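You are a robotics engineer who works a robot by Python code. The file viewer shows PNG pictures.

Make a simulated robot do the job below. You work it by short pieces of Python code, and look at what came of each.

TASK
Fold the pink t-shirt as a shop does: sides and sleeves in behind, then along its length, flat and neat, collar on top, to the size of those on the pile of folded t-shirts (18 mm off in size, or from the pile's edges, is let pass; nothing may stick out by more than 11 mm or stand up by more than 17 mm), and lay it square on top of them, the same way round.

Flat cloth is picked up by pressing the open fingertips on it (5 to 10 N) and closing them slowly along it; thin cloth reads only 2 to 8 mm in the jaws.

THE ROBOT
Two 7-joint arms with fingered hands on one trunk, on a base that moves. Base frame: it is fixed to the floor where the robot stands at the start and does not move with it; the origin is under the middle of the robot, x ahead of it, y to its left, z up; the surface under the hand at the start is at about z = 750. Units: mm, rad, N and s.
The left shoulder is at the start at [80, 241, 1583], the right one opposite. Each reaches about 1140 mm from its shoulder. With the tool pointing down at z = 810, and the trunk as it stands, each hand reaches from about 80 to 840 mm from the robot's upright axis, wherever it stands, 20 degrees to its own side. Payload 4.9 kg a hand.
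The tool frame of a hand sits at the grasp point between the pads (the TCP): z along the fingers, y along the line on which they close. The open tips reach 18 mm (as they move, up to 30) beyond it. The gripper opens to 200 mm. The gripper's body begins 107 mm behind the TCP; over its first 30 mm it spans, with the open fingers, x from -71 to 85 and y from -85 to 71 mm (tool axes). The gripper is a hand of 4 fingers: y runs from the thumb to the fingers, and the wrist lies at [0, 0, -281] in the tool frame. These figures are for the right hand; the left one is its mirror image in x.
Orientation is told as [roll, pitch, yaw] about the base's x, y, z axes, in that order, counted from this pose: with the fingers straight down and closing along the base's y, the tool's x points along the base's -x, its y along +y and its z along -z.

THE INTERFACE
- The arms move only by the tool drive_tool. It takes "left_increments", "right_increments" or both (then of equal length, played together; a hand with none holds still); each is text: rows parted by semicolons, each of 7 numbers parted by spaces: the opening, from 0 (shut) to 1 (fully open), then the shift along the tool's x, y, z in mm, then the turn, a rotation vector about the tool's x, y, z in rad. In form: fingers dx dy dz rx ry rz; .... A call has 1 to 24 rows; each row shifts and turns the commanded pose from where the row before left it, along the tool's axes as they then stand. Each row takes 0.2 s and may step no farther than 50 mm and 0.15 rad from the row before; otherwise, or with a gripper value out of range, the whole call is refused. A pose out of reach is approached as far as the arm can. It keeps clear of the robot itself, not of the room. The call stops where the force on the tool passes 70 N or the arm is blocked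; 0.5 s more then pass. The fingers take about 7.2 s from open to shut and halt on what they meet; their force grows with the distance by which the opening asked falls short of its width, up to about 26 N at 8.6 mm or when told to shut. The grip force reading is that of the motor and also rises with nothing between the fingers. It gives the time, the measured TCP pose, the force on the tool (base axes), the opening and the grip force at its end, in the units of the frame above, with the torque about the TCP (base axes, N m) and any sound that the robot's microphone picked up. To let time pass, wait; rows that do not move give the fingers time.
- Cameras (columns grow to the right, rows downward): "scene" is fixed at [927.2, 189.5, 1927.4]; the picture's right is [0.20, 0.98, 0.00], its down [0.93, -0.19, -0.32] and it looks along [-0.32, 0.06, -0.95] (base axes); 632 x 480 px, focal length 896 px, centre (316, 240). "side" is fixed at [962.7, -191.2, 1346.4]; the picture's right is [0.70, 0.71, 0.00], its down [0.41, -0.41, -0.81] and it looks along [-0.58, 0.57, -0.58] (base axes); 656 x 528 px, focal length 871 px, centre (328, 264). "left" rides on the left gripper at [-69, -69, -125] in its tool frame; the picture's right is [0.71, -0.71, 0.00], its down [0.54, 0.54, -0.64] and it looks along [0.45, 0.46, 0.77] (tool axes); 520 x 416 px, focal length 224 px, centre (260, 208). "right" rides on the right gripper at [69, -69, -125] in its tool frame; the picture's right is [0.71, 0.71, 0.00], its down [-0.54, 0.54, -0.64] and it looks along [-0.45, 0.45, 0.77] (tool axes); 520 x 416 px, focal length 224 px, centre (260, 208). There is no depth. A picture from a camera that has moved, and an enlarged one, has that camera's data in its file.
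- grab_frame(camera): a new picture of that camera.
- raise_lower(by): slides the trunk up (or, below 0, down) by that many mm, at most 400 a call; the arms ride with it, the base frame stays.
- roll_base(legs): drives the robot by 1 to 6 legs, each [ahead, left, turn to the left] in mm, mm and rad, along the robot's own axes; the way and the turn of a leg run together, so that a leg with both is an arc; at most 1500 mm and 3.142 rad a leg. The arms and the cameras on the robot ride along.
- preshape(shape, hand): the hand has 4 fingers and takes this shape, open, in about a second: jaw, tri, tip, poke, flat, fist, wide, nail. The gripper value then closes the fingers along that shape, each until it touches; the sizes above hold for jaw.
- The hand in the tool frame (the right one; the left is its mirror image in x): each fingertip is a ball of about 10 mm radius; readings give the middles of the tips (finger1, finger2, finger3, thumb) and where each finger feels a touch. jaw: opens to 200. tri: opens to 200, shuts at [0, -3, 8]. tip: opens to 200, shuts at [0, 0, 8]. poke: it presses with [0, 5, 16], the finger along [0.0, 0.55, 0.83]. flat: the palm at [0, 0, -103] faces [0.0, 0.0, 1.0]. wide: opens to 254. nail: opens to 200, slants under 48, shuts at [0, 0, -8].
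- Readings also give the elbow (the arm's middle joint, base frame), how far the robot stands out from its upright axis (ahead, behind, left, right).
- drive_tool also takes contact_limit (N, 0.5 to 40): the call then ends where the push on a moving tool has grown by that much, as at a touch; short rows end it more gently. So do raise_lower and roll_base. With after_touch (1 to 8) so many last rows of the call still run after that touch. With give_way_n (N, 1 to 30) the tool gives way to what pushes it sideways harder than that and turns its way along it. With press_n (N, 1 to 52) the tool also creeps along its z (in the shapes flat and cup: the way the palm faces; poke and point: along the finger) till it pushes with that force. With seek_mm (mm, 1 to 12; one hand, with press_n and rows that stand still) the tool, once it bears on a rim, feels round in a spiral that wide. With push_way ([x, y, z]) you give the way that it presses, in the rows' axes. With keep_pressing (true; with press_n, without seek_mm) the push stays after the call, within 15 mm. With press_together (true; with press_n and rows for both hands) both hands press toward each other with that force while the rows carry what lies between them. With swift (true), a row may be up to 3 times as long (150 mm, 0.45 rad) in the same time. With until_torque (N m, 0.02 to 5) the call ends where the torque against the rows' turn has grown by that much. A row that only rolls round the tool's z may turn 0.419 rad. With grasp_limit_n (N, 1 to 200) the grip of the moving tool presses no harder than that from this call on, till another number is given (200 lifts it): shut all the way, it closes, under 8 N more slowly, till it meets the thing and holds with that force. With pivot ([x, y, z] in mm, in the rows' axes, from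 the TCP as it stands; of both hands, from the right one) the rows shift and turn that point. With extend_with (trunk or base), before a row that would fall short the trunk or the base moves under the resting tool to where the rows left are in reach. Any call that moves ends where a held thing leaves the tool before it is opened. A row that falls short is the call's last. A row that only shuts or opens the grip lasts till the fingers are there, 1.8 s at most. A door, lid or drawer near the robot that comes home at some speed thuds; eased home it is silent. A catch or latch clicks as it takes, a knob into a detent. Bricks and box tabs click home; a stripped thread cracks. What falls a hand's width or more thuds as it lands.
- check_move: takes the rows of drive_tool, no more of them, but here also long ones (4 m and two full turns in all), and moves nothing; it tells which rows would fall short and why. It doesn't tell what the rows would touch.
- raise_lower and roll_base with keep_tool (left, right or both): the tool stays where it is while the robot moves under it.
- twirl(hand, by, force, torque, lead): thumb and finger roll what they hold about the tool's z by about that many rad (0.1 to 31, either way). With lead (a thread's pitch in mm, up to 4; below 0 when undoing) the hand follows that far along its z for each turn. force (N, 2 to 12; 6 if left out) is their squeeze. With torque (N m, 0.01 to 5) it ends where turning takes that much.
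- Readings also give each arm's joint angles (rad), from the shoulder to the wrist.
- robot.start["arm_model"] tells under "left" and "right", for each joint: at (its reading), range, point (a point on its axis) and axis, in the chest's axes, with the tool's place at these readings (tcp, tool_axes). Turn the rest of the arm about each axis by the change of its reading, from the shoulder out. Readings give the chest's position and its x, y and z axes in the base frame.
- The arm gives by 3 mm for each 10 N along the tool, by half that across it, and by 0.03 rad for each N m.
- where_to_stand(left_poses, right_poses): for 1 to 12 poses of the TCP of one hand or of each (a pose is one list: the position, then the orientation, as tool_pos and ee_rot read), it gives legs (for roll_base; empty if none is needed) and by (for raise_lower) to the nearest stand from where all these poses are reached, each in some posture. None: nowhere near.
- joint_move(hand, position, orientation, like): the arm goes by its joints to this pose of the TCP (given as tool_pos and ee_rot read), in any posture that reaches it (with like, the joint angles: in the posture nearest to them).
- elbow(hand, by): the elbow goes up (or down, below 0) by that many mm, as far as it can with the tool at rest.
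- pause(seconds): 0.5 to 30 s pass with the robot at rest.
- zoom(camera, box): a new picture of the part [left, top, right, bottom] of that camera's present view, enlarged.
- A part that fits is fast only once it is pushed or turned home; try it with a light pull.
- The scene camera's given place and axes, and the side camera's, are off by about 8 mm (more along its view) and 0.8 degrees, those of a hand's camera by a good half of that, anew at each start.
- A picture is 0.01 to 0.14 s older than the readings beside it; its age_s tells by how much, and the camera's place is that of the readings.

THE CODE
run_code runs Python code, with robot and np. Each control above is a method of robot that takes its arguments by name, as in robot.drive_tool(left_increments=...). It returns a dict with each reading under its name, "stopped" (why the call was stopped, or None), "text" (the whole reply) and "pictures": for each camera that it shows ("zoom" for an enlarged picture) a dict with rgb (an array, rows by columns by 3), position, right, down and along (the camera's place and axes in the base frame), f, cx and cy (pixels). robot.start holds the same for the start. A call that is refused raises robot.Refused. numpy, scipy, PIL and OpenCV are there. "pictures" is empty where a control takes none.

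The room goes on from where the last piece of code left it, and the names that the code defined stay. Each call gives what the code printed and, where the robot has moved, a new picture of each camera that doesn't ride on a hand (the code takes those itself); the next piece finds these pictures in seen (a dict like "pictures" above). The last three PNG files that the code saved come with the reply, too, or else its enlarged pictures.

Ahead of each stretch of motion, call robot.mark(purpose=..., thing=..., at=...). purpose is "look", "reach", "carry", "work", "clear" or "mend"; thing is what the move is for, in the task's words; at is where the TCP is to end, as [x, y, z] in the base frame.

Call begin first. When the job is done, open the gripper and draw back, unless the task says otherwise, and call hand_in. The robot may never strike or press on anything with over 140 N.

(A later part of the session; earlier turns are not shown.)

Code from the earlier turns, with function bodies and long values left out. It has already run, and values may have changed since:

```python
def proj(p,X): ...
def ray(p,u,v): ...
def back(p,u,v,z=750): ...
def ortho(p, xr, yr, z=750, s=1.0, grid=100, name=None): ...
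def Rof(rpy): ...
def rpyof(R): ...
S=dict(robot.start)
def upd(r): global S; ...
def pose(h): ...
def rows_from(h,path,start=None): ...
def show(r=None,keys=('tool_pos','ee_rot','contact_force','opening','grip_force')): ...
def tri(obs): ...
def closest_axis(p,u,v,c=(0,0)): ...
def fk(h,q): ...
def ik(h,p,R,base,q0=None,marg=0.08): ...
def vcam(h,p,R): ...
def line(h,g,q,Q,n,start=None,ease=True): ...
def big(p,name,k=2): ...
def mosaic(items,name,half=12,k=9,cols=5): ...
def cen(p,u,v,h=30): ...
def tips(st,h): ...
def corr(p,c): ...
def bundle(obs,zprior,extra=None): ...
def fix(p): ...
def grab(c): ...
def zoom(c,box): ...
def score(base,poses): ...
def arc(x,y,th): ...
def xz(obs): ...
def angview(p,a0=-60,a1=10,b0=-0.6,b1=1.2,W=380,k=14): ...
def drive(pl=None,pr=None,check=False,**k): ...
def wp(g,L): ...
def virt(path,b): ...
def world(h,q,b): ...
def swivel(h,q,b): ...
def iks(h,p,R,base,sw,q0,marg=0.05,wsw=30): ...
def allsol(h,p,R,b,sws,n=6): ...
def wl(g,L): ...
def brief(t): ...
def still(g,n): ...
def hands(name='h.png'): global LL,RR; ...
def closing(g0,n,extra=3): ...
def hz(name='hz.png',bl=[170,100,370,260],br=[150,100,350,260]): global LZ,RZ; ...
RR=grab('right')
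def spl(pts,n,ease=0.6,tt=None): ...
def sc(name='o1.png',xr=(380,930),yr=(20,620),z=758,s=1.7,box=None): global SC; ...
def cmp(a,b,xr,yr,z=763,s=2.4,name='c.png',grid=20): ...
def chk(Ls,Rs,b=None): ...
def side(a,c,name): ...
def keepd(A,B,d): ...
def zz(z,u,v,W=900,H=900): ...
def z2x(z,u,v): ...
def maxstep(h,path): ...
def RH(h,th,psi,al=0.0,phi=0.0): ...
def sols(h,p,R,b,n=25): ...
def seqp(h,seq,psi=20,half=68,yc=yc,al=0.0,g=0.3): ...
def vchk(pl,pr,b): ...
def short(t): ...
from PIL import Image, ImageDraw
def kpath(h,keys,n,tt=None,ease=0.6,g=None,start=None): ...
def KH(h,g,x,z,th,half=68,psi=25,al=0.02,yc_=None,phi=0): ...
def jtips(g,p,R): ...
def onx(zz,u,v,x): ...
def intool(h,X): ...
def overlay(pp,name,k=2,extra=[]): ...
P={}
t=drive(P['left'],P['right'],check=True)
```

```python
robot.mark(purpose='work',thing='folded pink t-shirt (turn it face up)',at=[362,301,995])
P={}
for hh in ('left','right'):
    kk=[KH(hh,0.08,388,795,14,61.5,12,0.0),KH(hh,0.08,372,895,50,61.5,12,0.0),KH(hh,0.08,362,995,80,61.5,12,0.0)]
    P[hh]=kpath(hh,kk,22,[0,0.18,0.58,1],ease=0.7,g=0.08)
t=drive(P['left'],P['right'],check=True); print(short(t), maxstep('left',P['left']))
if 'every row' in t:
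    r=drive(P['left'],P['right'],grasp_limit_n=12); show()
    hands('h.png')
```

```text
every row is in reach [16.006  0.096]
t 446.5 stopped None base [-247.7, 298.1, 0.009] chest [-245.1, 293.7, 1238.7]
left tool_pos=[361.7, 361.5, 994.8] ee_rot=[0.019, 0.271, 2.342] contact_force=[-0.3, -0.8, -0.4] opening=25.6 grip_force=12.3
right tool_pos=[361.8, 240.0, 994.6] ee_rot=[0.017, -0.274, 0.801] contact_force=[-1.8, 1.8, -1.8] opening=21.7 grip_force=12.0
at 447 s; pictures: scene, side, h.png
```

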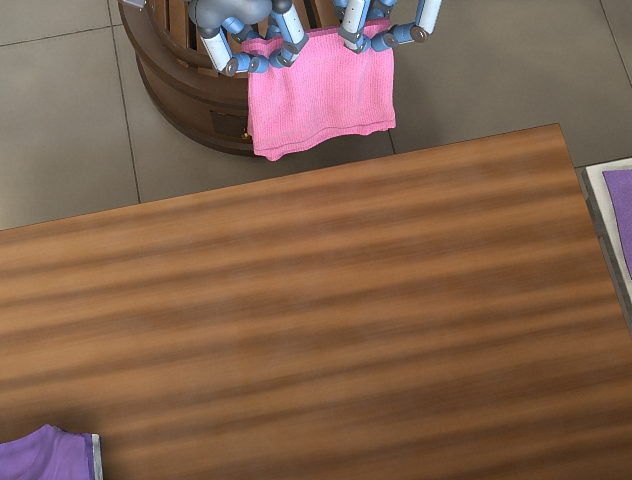

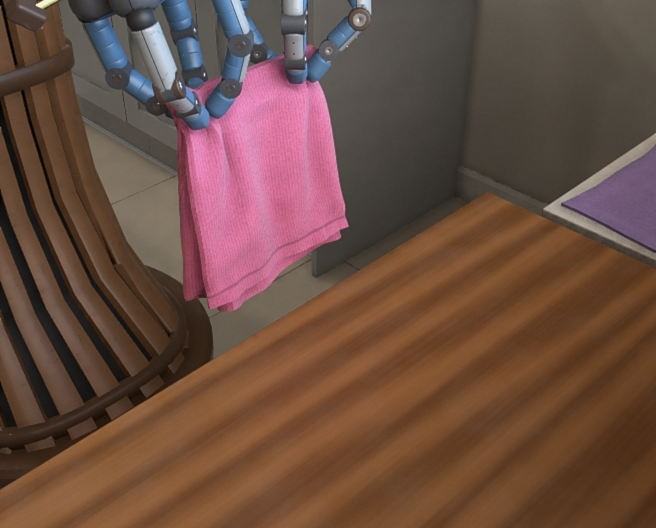

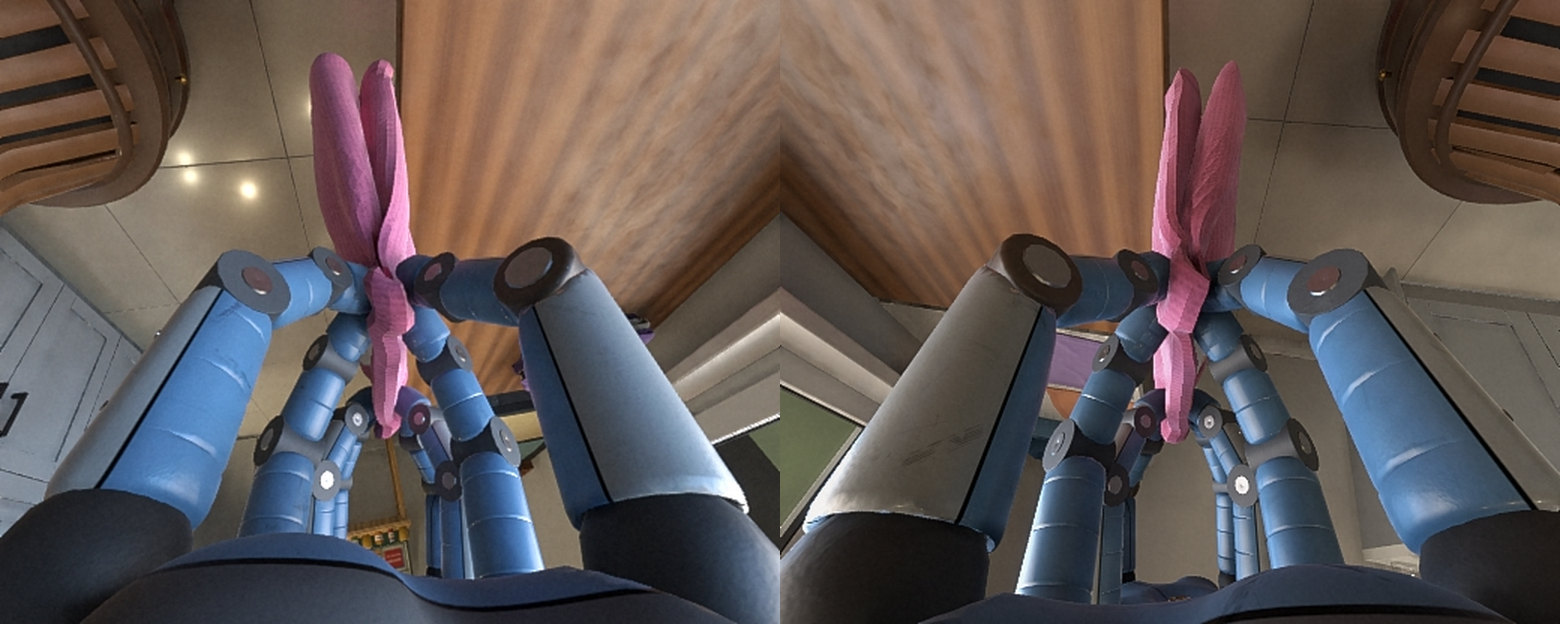

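```python
big(grab('left'),'l.png',3)
big(LL if False else zoom('left',[180,190,440,398]),'zl.png',2)
```

```text
at 448 s; pictures: l.png, zl.png
```

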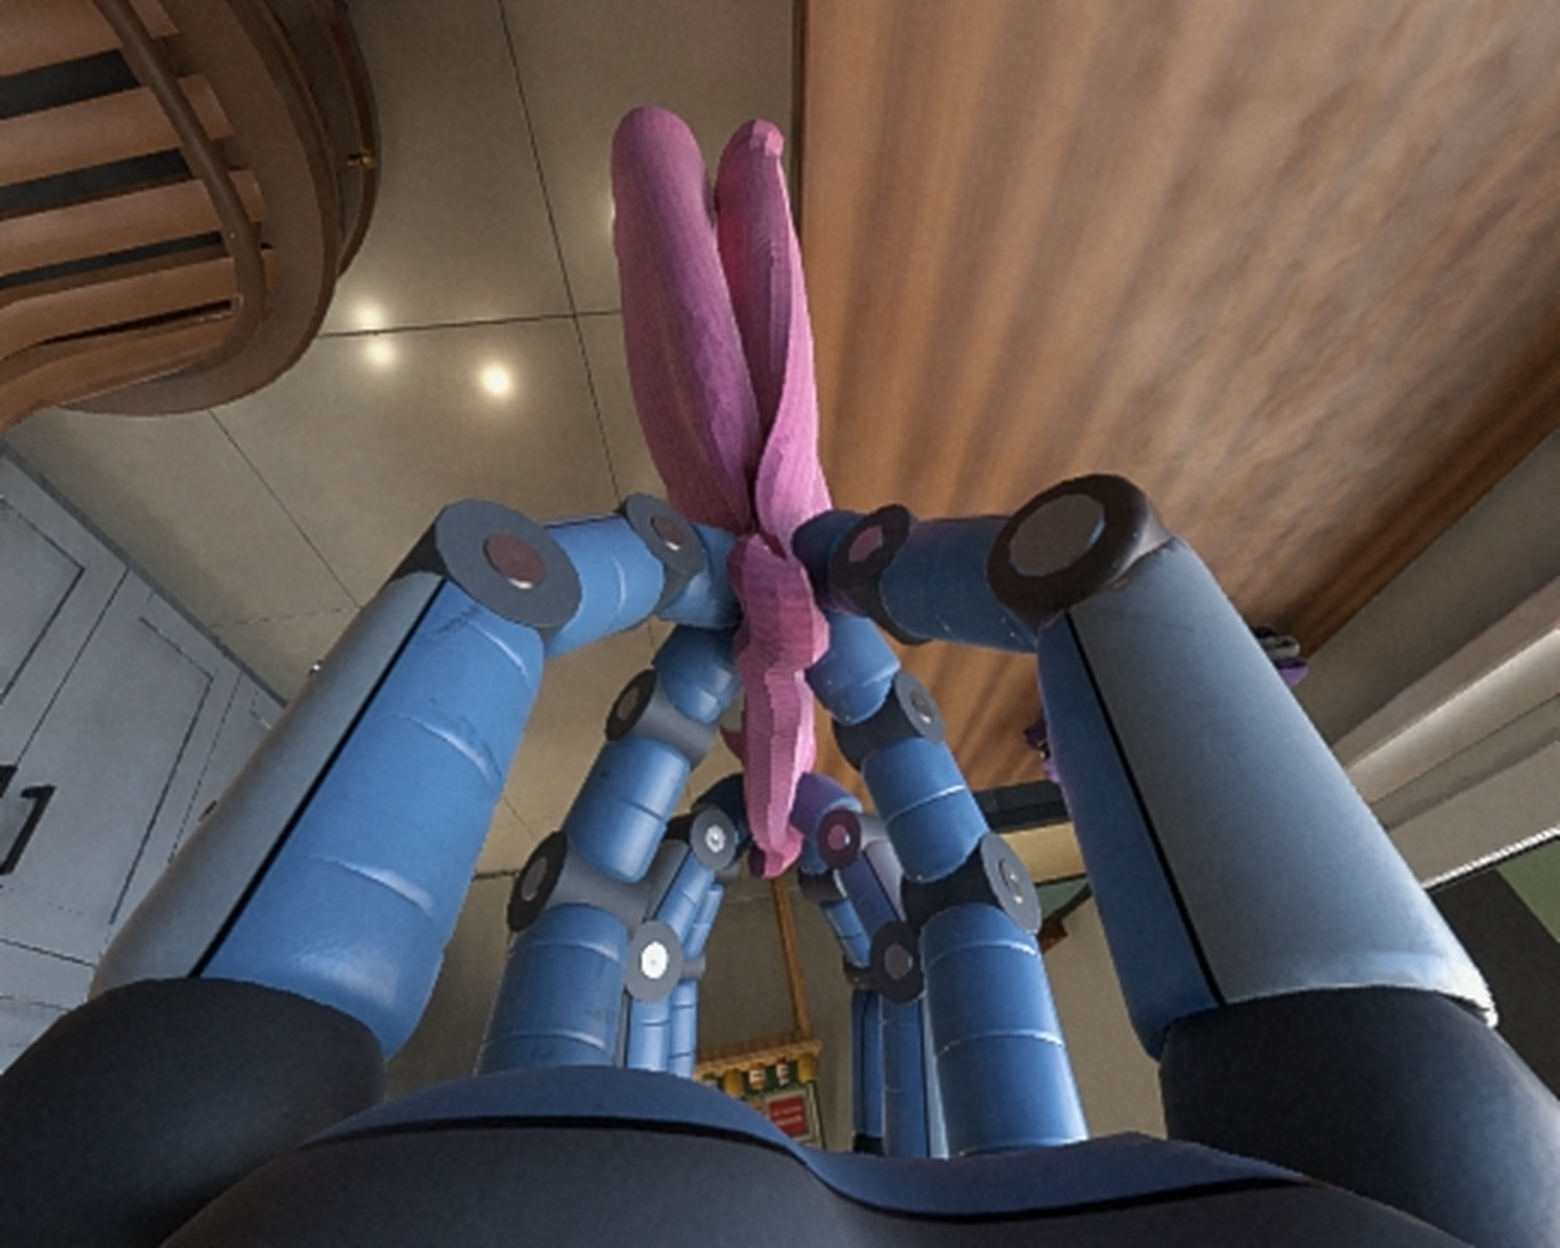

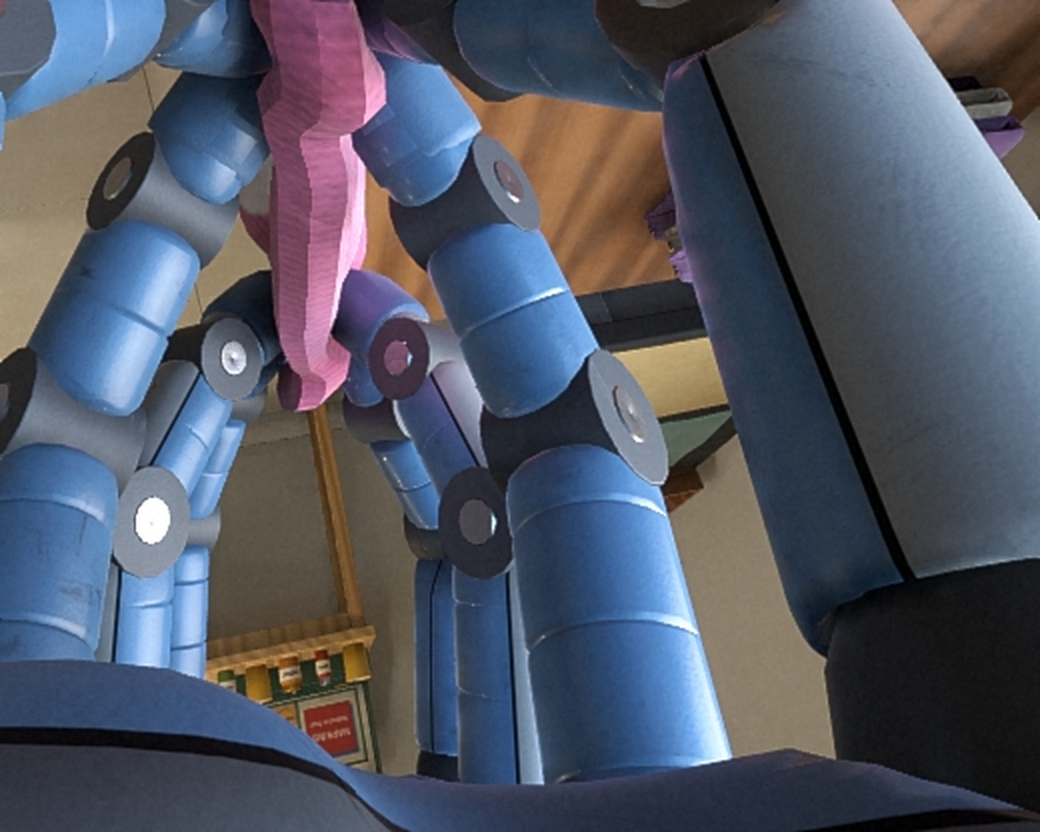

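```python
def lay(hh,seq,y0=-160,half=61.5):
    return [KH(hh,0.08,x,z,th,half,12,0.0,yc_=y0) for x,z,th in seq]
for bx,cz in [(30,1259),(60,1259),(60,1290)]:
    seq=[(bx+609,1015,80),(700,995,82),(760,975,84),(820,925,85),(880,870,86),(922,836,86),(925,930,80)]
    print(bx,cz,short(vchk(lay('left',seq),lay('right',seq),(bx,-160,0.009,cz))))
print(S['stands out'],S['left_elbow'],S['right_elbow'])
```

```text
30 1259 every row is in reach
60 1259 every row is in reach
60 1290 every row is in reach
[670.0, 300.0, 570.0, 570.0] [180.0, 779.0, 1105.0] [191.0, -187.0, 1117.0]
at 448 s; pictures: scene, side
```

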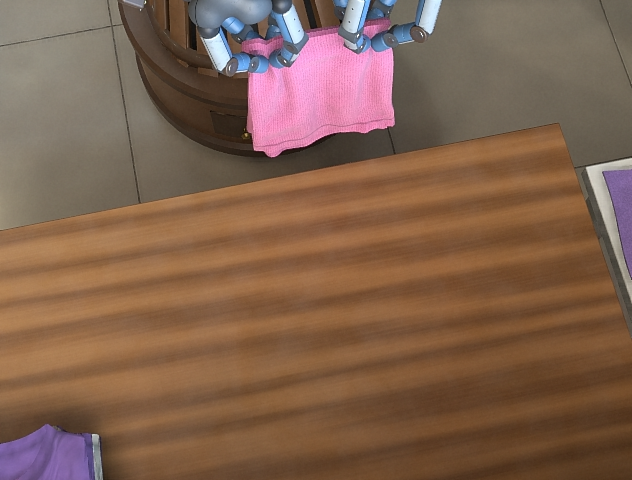

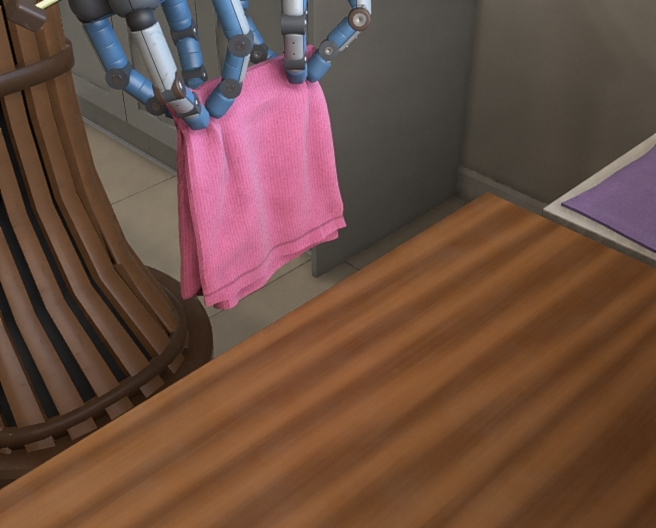

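```python
robot.mark(purpose='carry',thing='folded pink t-shirt (to the pile of folded t-shirts)',at=[635,-160,1018])
r=upd(robot.raise_lower(by=24)); show()
assert r['stopped'] is None
leg=arc(25,-162,0.009); print(leg)
r=upd(robot.roll_base(legs=[leg])); show()
hands('h.png')
```

```text
t 449.2 stopped None base [-247.7, 298.1, 0.009] chest [-245.8, 293.9, 1263.9]
left tool_pos=[360.4, 362.3, 1018.8] ee_rot=[0.017, 0.272, 2.342] contact_force=[1.0, -0.5, -0.6] opening=25.6 grip_force=11.6
right tool_pos=[361.0, 240.0, 1019.2] ee_rot=[0.017, -0.274, 0.801] contact_force=[-1.4, 1.9, -2.4] opening=21.7 grip_force=11.7
[268.54811162647275, -462.53563294286374, 0.0]
t 452.8 stopped None base [15.8, -177.5, 0.014] chest [22.8, -176.4, 1263.0]
left tool_pos=[629.1, -107.7, 1018.0] ee_rot=[0.019, 0.27, 2.342] contact_force=[-1.0, -2.5, -1.7] opening=25.6 grip_force=11.3
right tool_pos=[629.8, -230.2, 1018.2] ee_rot=[0.019, -0.274, 0.801] contact_force=[-1.2, 1.5, -3.0] opening=21.7 grip_force=12.6
at 453 s; pictures: scene, side, h.png
```

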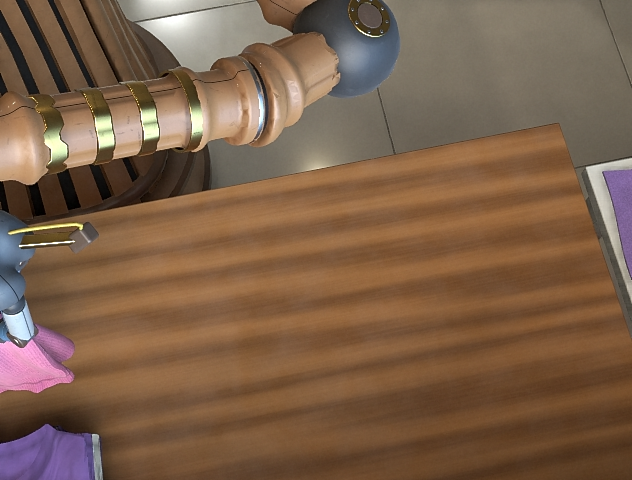

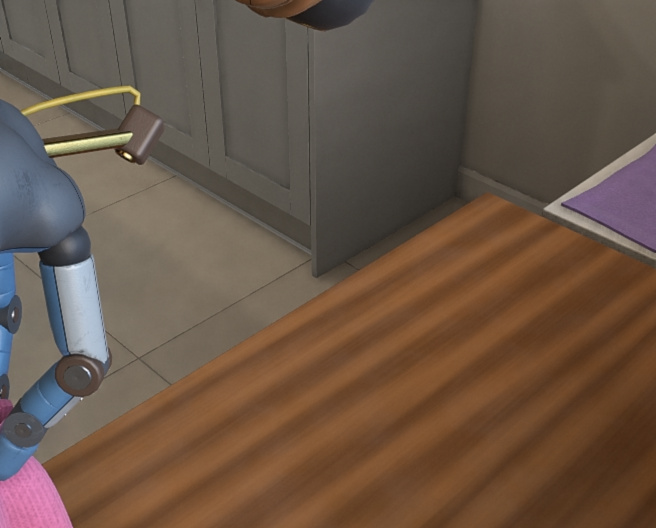

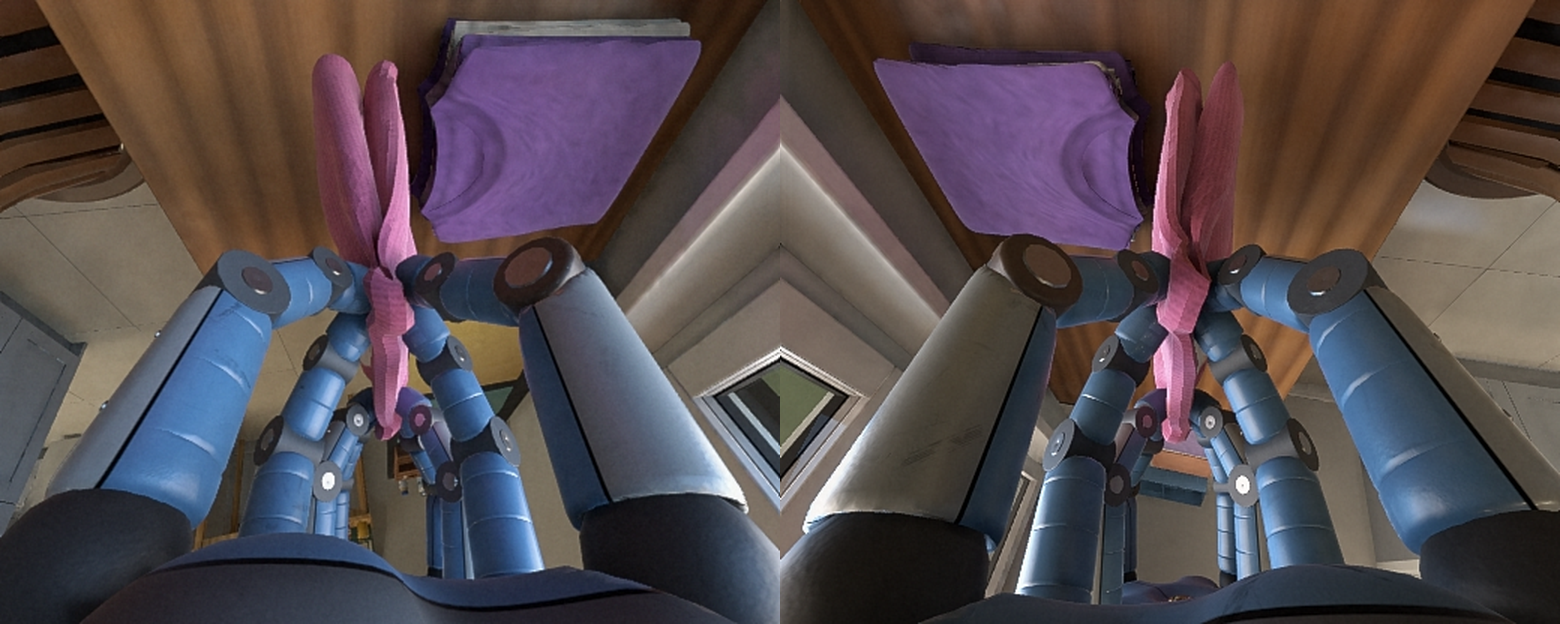

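```python
zl=zoom('left',[260,0,480,176]); big(zl,'zl.png',2)
zr=zoom('right',[50,10,270,186]); big(zr,'zr.png',2)
A_=ortho(fix(zl),(660,1010),(-300,-20),802,3,25,'ol.png'); B_=ortho(fix(zr),(660,1010),(-300,-20),802,3,25,'or.png')
A_=Image.open('ol.png');B_=Image.open('or.png');W=Image.new('RGB',(A_.width+B_.width,A_.height));W.paste(A_,(0,0));W.paste(B_,(A_.width,0)); big(zl,'zl.png',2); big(zr,'zr.png',2); W.save('olr.png')
```

```text
at 454 s; pictures: zl.png, zr.png, olr.png
```

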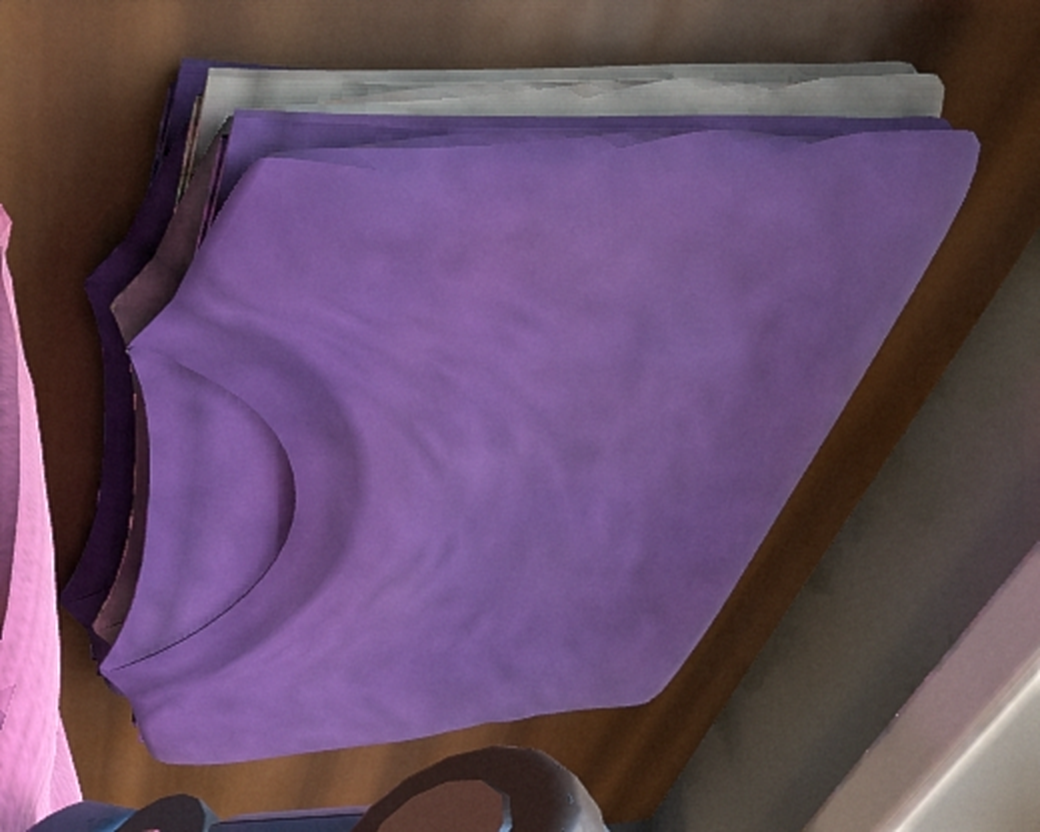

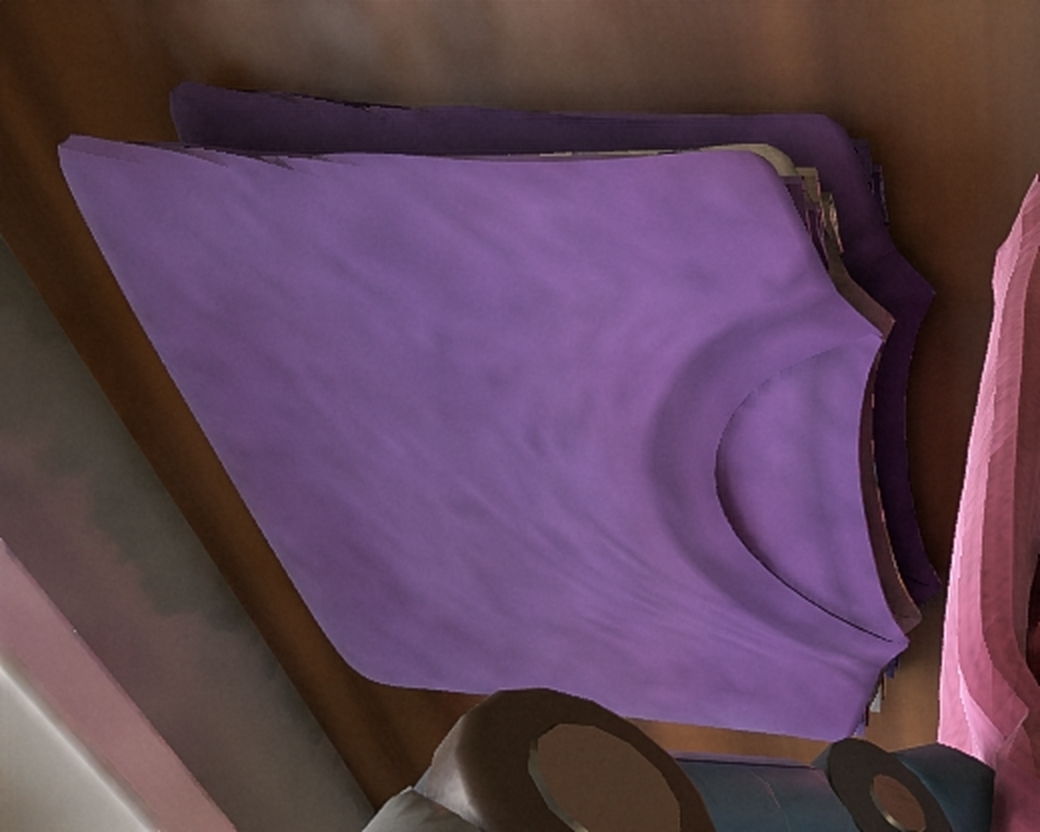

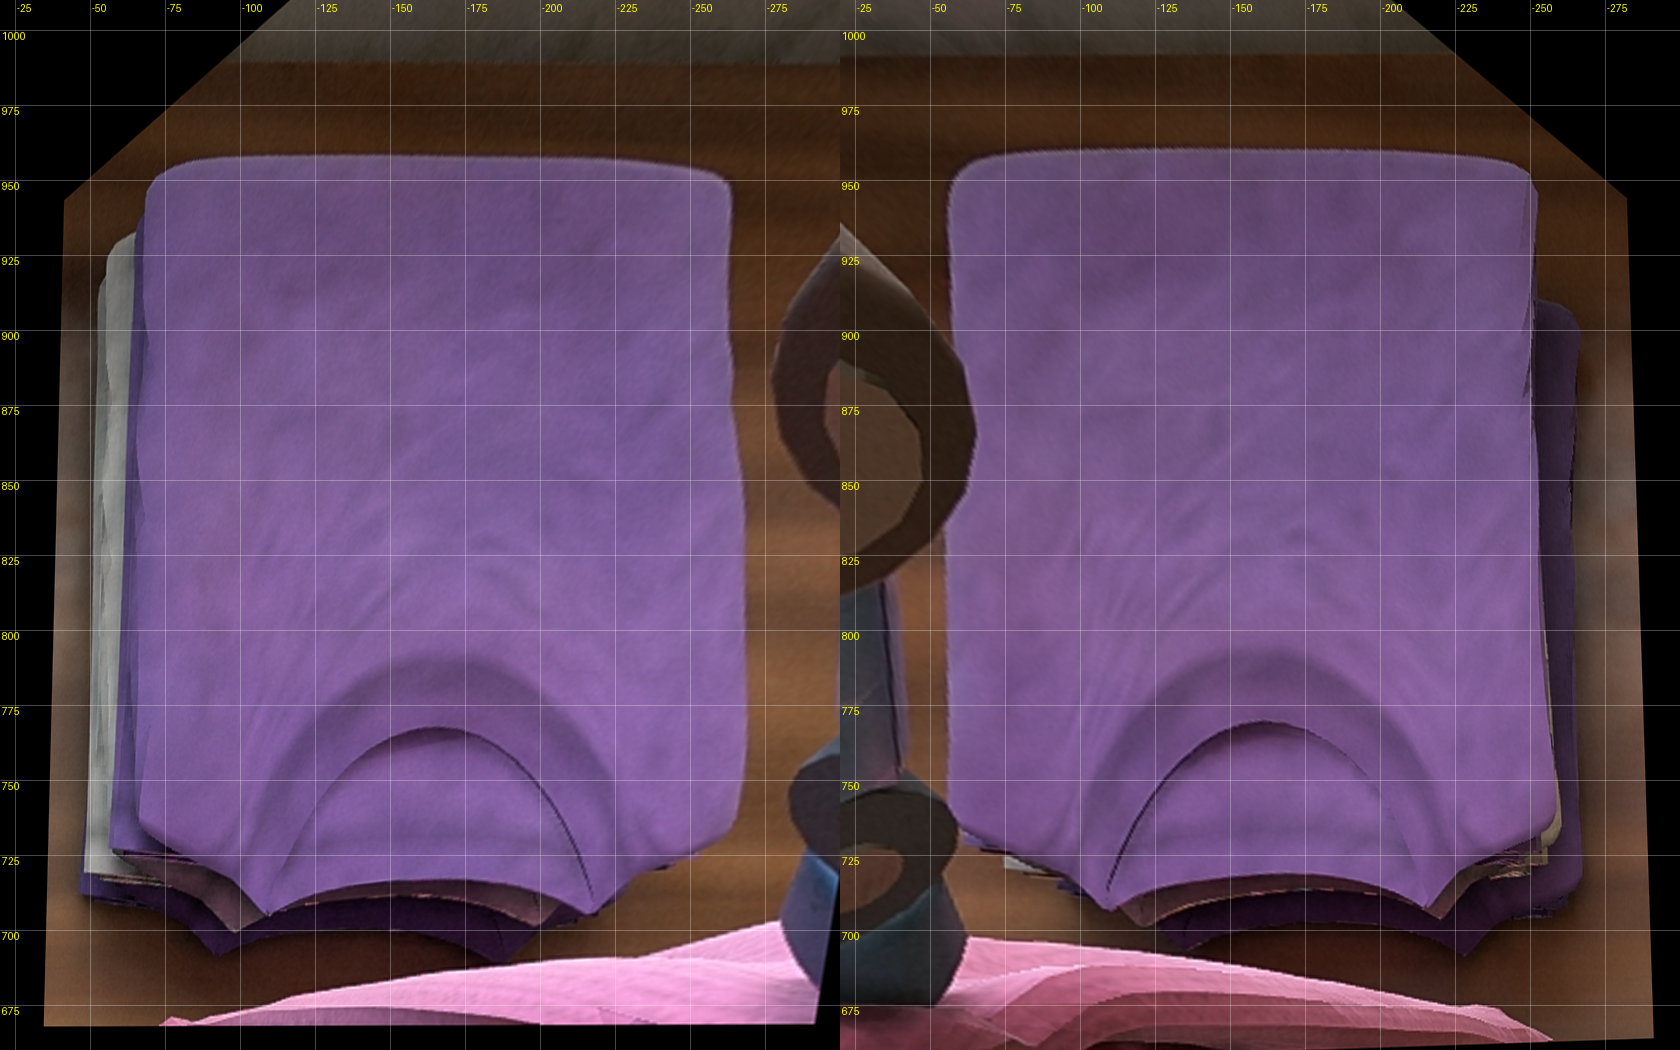

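```python
for k,L in {'neckL':[(zl,128,348),(zr,906,645)],'neckR':[(zl,101,670),(zr,882,338)],'apex':[(zl,295,495),(zr,716,465)]}.items():
    print(k, tri([z2x(*a) for a in L]))
robot.mark(purpose='carry',thing='folded pink t-shirt (lay it on the pile of folded t-shirts)',at=[885,-160,870])
P={}
for hh in ('left','right'):
    kk=[KH(hh,0.08,x,z,th,61.5,12,0.003,yc_=y_) for x,y_,z,th in [(655,-161,988,81),(700,-160,981,82),(765,-160,966,84),(830,-160,922,85),(885,-160,870,86)]]
    P[hh]=kpath(hh,kk,24,[0,0.17,0.32,0.52,0.76,1],ease=0.45,g=0.08)
t=drive(P['left'],P['right'],check=True); print(short(t), maxstep('left',P['left']))
if 'every row' in t:
    r=drive(P['left'],P['right']); show()
    hands('h.png')
    zc=zoom('scene',[0,340,180,480]); big(zc,'zc.png',2)
```

```text
neckL (array([ 706.5, -108.9,  802.5]), [1.3, 1.3])
neckR (array([ 706.5, -215.8,  803.7]), [0.9, 0.9])
apex (array([ 773.5, -164.1,  789.2]), [0.6, 0.6])
every row is in reach [1.7324e+01 9.0000e-03]
t 459.7 stopped None base [15.8, -177.5, 0.014] chest [24.2, -175.9, 1263.6]
left tool_pos=[884.5, -97.6, 871.0] ee_rot=[0.099, 0.201, 2.361] contact_force=[-0.6, -1.6, -0.6] opening=25.6 grip_force=12.3
right tool_pos=[884.8, -220.3, 870.1] ee_rot=[0.1, -0.199, 0.787] contact_force=[-1.8, 3.1, -1.7] opening=21.7 grip_force=12.3
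at 460 s; pictures: scene, side, h.png, zc.png
```

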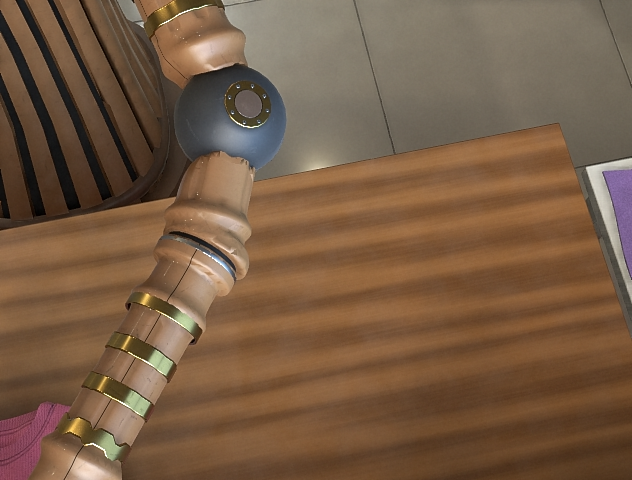

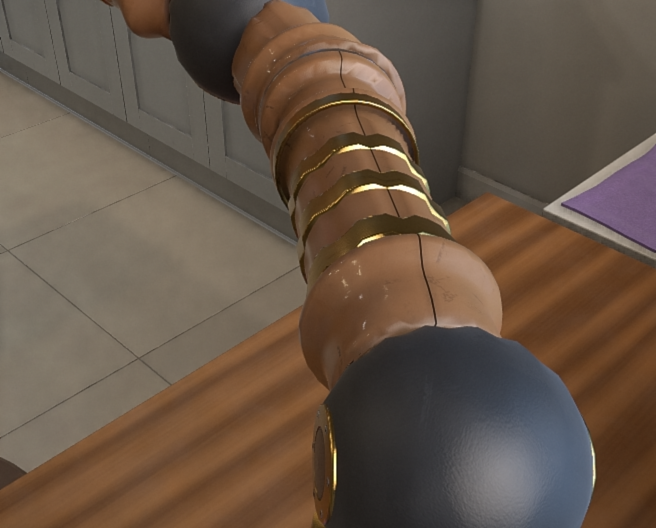

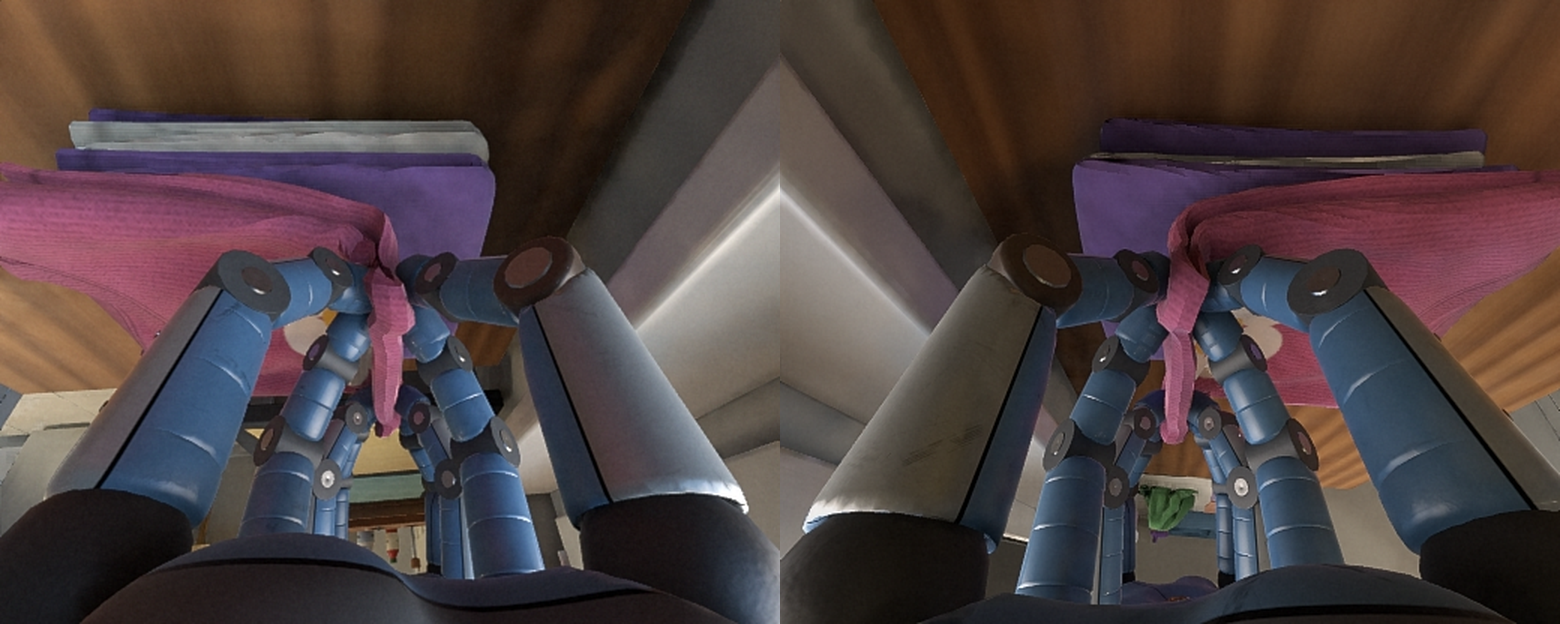

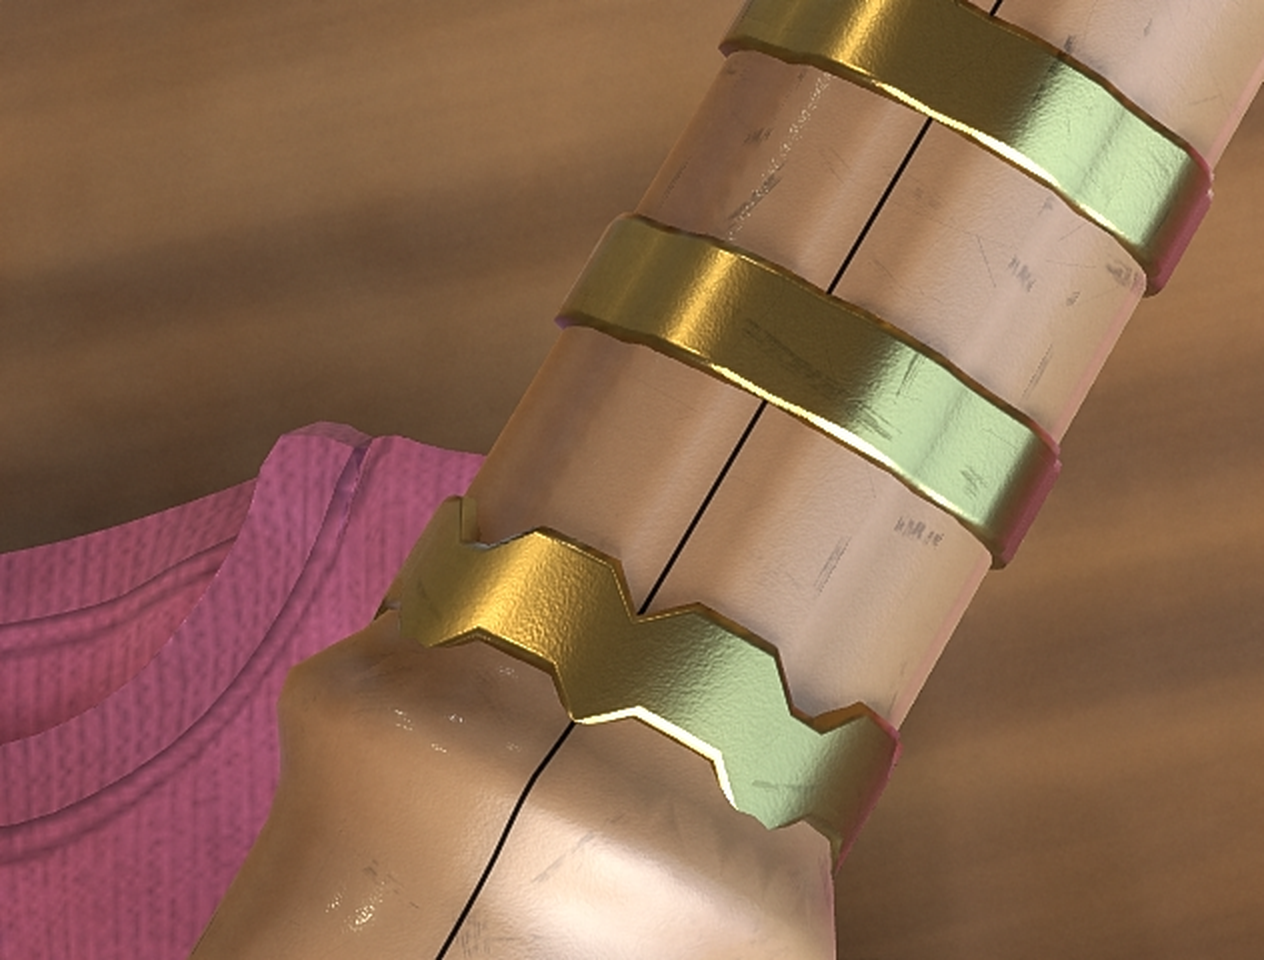

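```python
ortho(fix(zc),(640,800),(-200,-40),822,5,25,'oc.png')
zl=zoom('left',[0,40,330,304]); zr=zoom('right',[190,40,520,304])
ortho(fix(zl),(660,1000),(-290,-20),812,3,25,'ol.png'); ortho(fix(zr),(660,1000),(-300,-30),812,3,25,'or.png')
A_=Image.open('ol.png');B_=Image.open('or.png');W=Image.new('RGB',(A_.width+B_.width,A_.height));W.paste(A_,(0,0));W.paste(B_,(A_.width,0))
big(zl,'zl.png',2);big(zr,'zr.png',2)
A_=Image.open('zl.png');B_=Image.open('zr.png');V=Image.new('RGB',(A_.width+B_.width,A_.height));V.paste(A_,(0,0));V.paste(B_,(A_.width,0))
ortho(fix(zc),(640,800),(-200,-40),822,5,25,'oc.png'); V.save('zlr.png'); W.save('olr.png')
```

```text
at 460 s; pictures: zr.png, oc.png, olr.png
```

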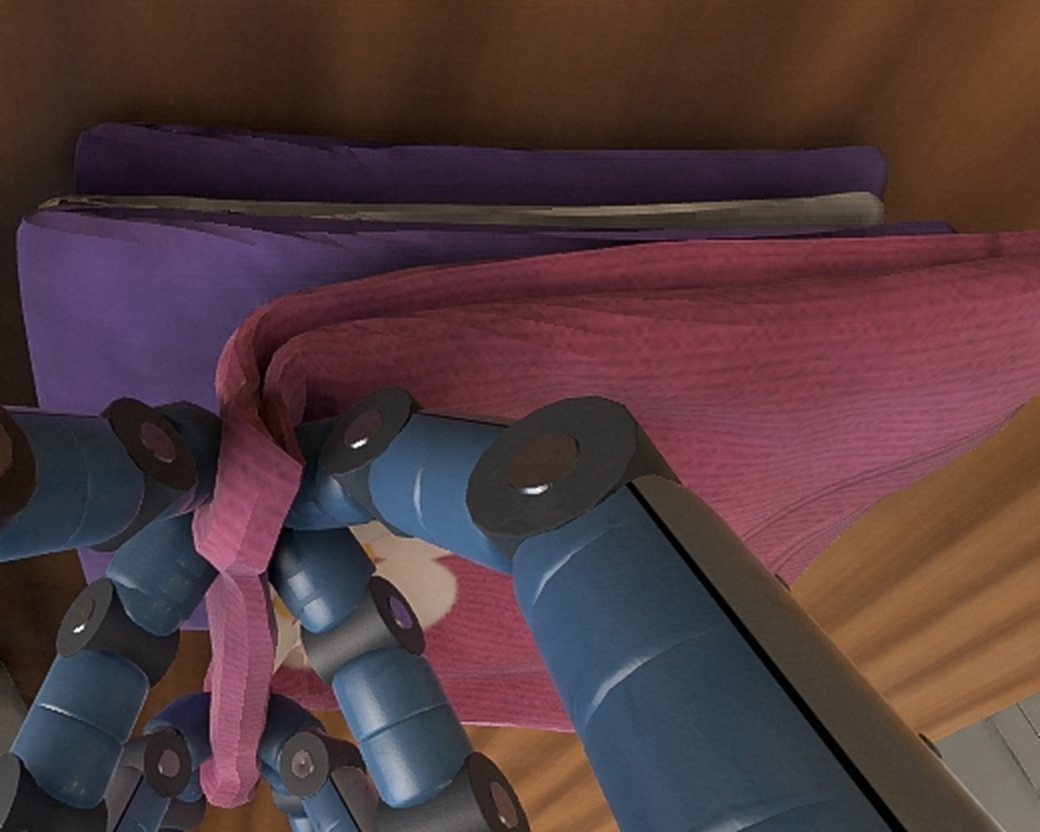

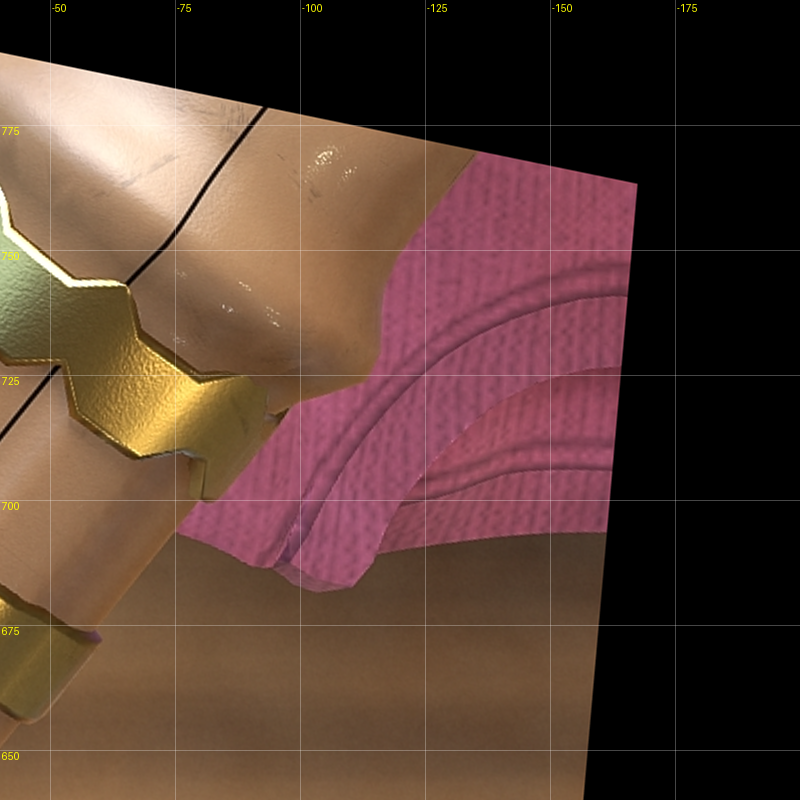

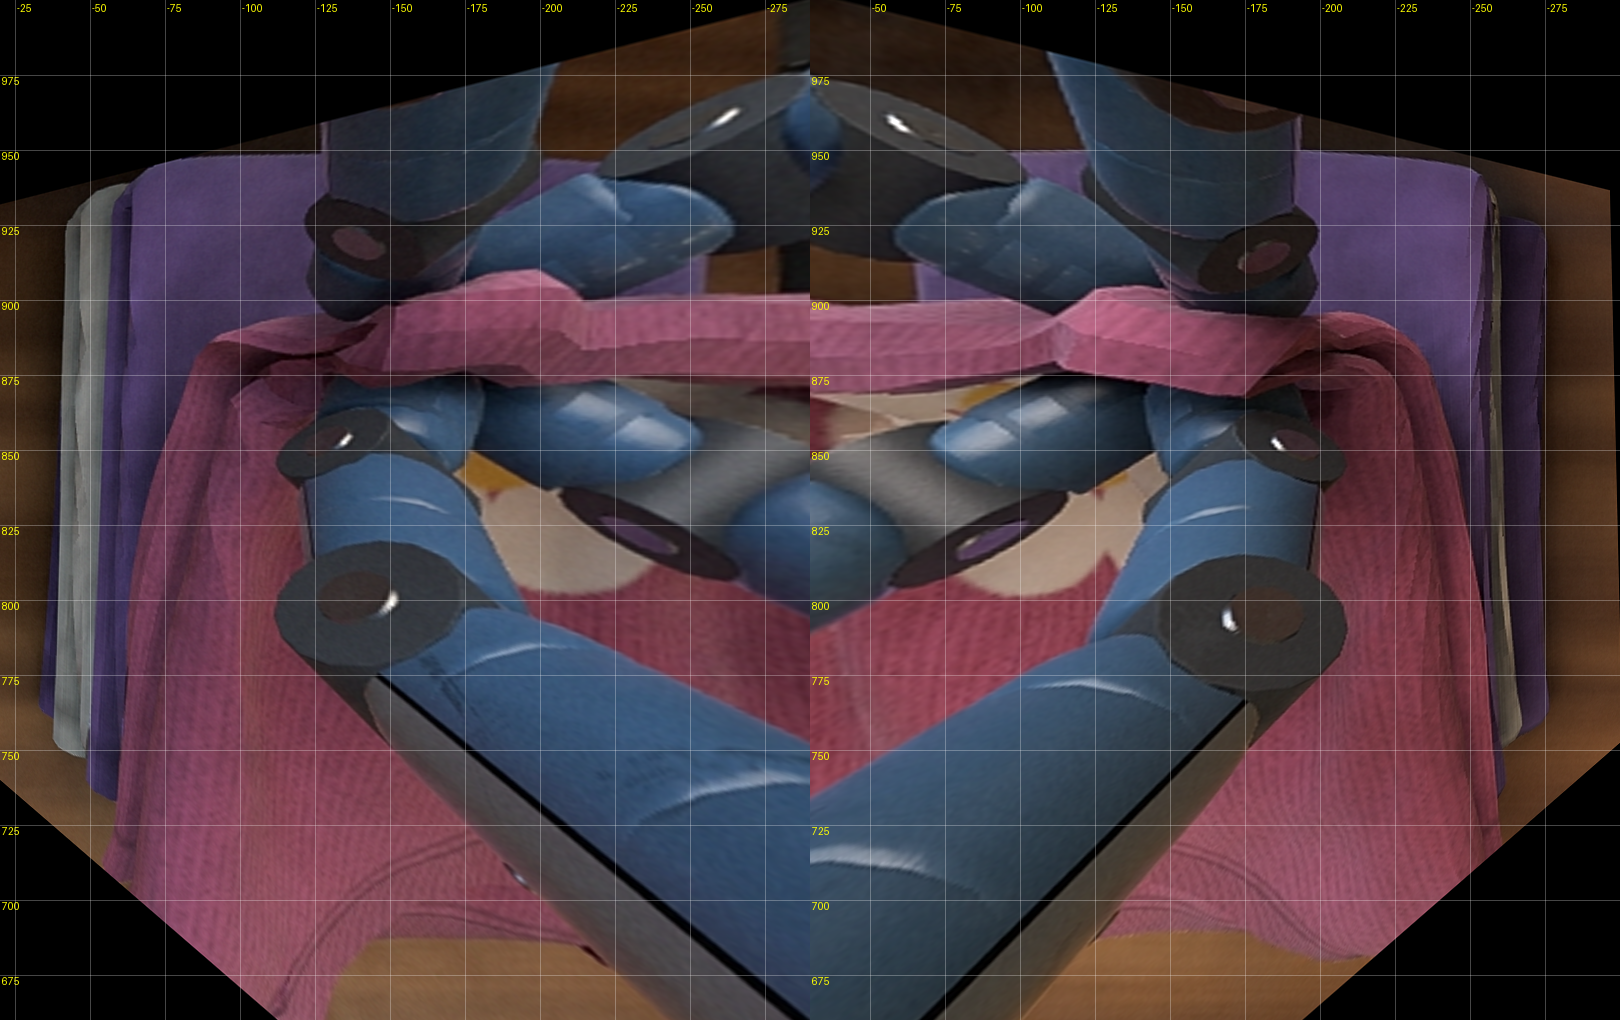

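```python
robot.mark(purpose='carry',thing='folded pink t-shirt (lay it on the pile of folded t-shirts)',at=[921,-160,843])
P={}
for hh in ('left','right'):
    kk=[KH(hh,0.08,x,z,th,62,12,0.003,yc_=y_) for x,y_,z,th in [(906,-160,858,87),(921,-160,843,88)]]
    P[hh]=kpath(hh,kk,8,[0,0.55,1],ease=0.6,g=0.08)
t=drive(P['left'],P['right'],check=True); print(short(t), maxstep('left',P['left']))
if 'every row' in t:
    r=drive(P['left'],P['right']); show()
    zc=zoom('scene',[0,340,180,480]); ortho(fix(zc),(660,800),(-180,-40),824,5,25,'oc.png')
    hands('h.png')
    ortho(fix(LL),(660,1000),(-290,-20),812,3,25,'ol.png'); ortho(fix(RR),(660,1000),(-300,-30),812,3,25,'or.png')
    A_=Image.open('ol.png');B_=Image.open('or.png');W=Image.new('RGB',(A_.width+B_.width,A_.height));W.paste(A_,(0,0));W.paste(B_,(A_.width,0))
    import time
    ortho(fix(zc),(660,800),(-180,-40),824,5,25,'oc.png'); hands('h.png'); W.save('olr.png')
```

```text
every row is in reach [7.313e+00 6.000e-03]
t 462.1 stopped None base [15.8, -177.5, 0.014] chest [24.2, -175.9, 1263.6]
left tool_pos=[921.2, -98.4, 843.1] ee_rot=[0.126, 0.171, 2.365] contact_force=[-2.4, -0.3, 1.4] opening=25.6 grip_force=11.4
right tool_pos=[922.4, -221.8, 843.7] ee_rot=[0.126, -0.169, 0.78] contact_force=[-3.4, 1.5, -1.0] opening=21.7 grip_force=11.7
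at 462 s; pictures: scene, side, oc.png, h.png, olr.png
```

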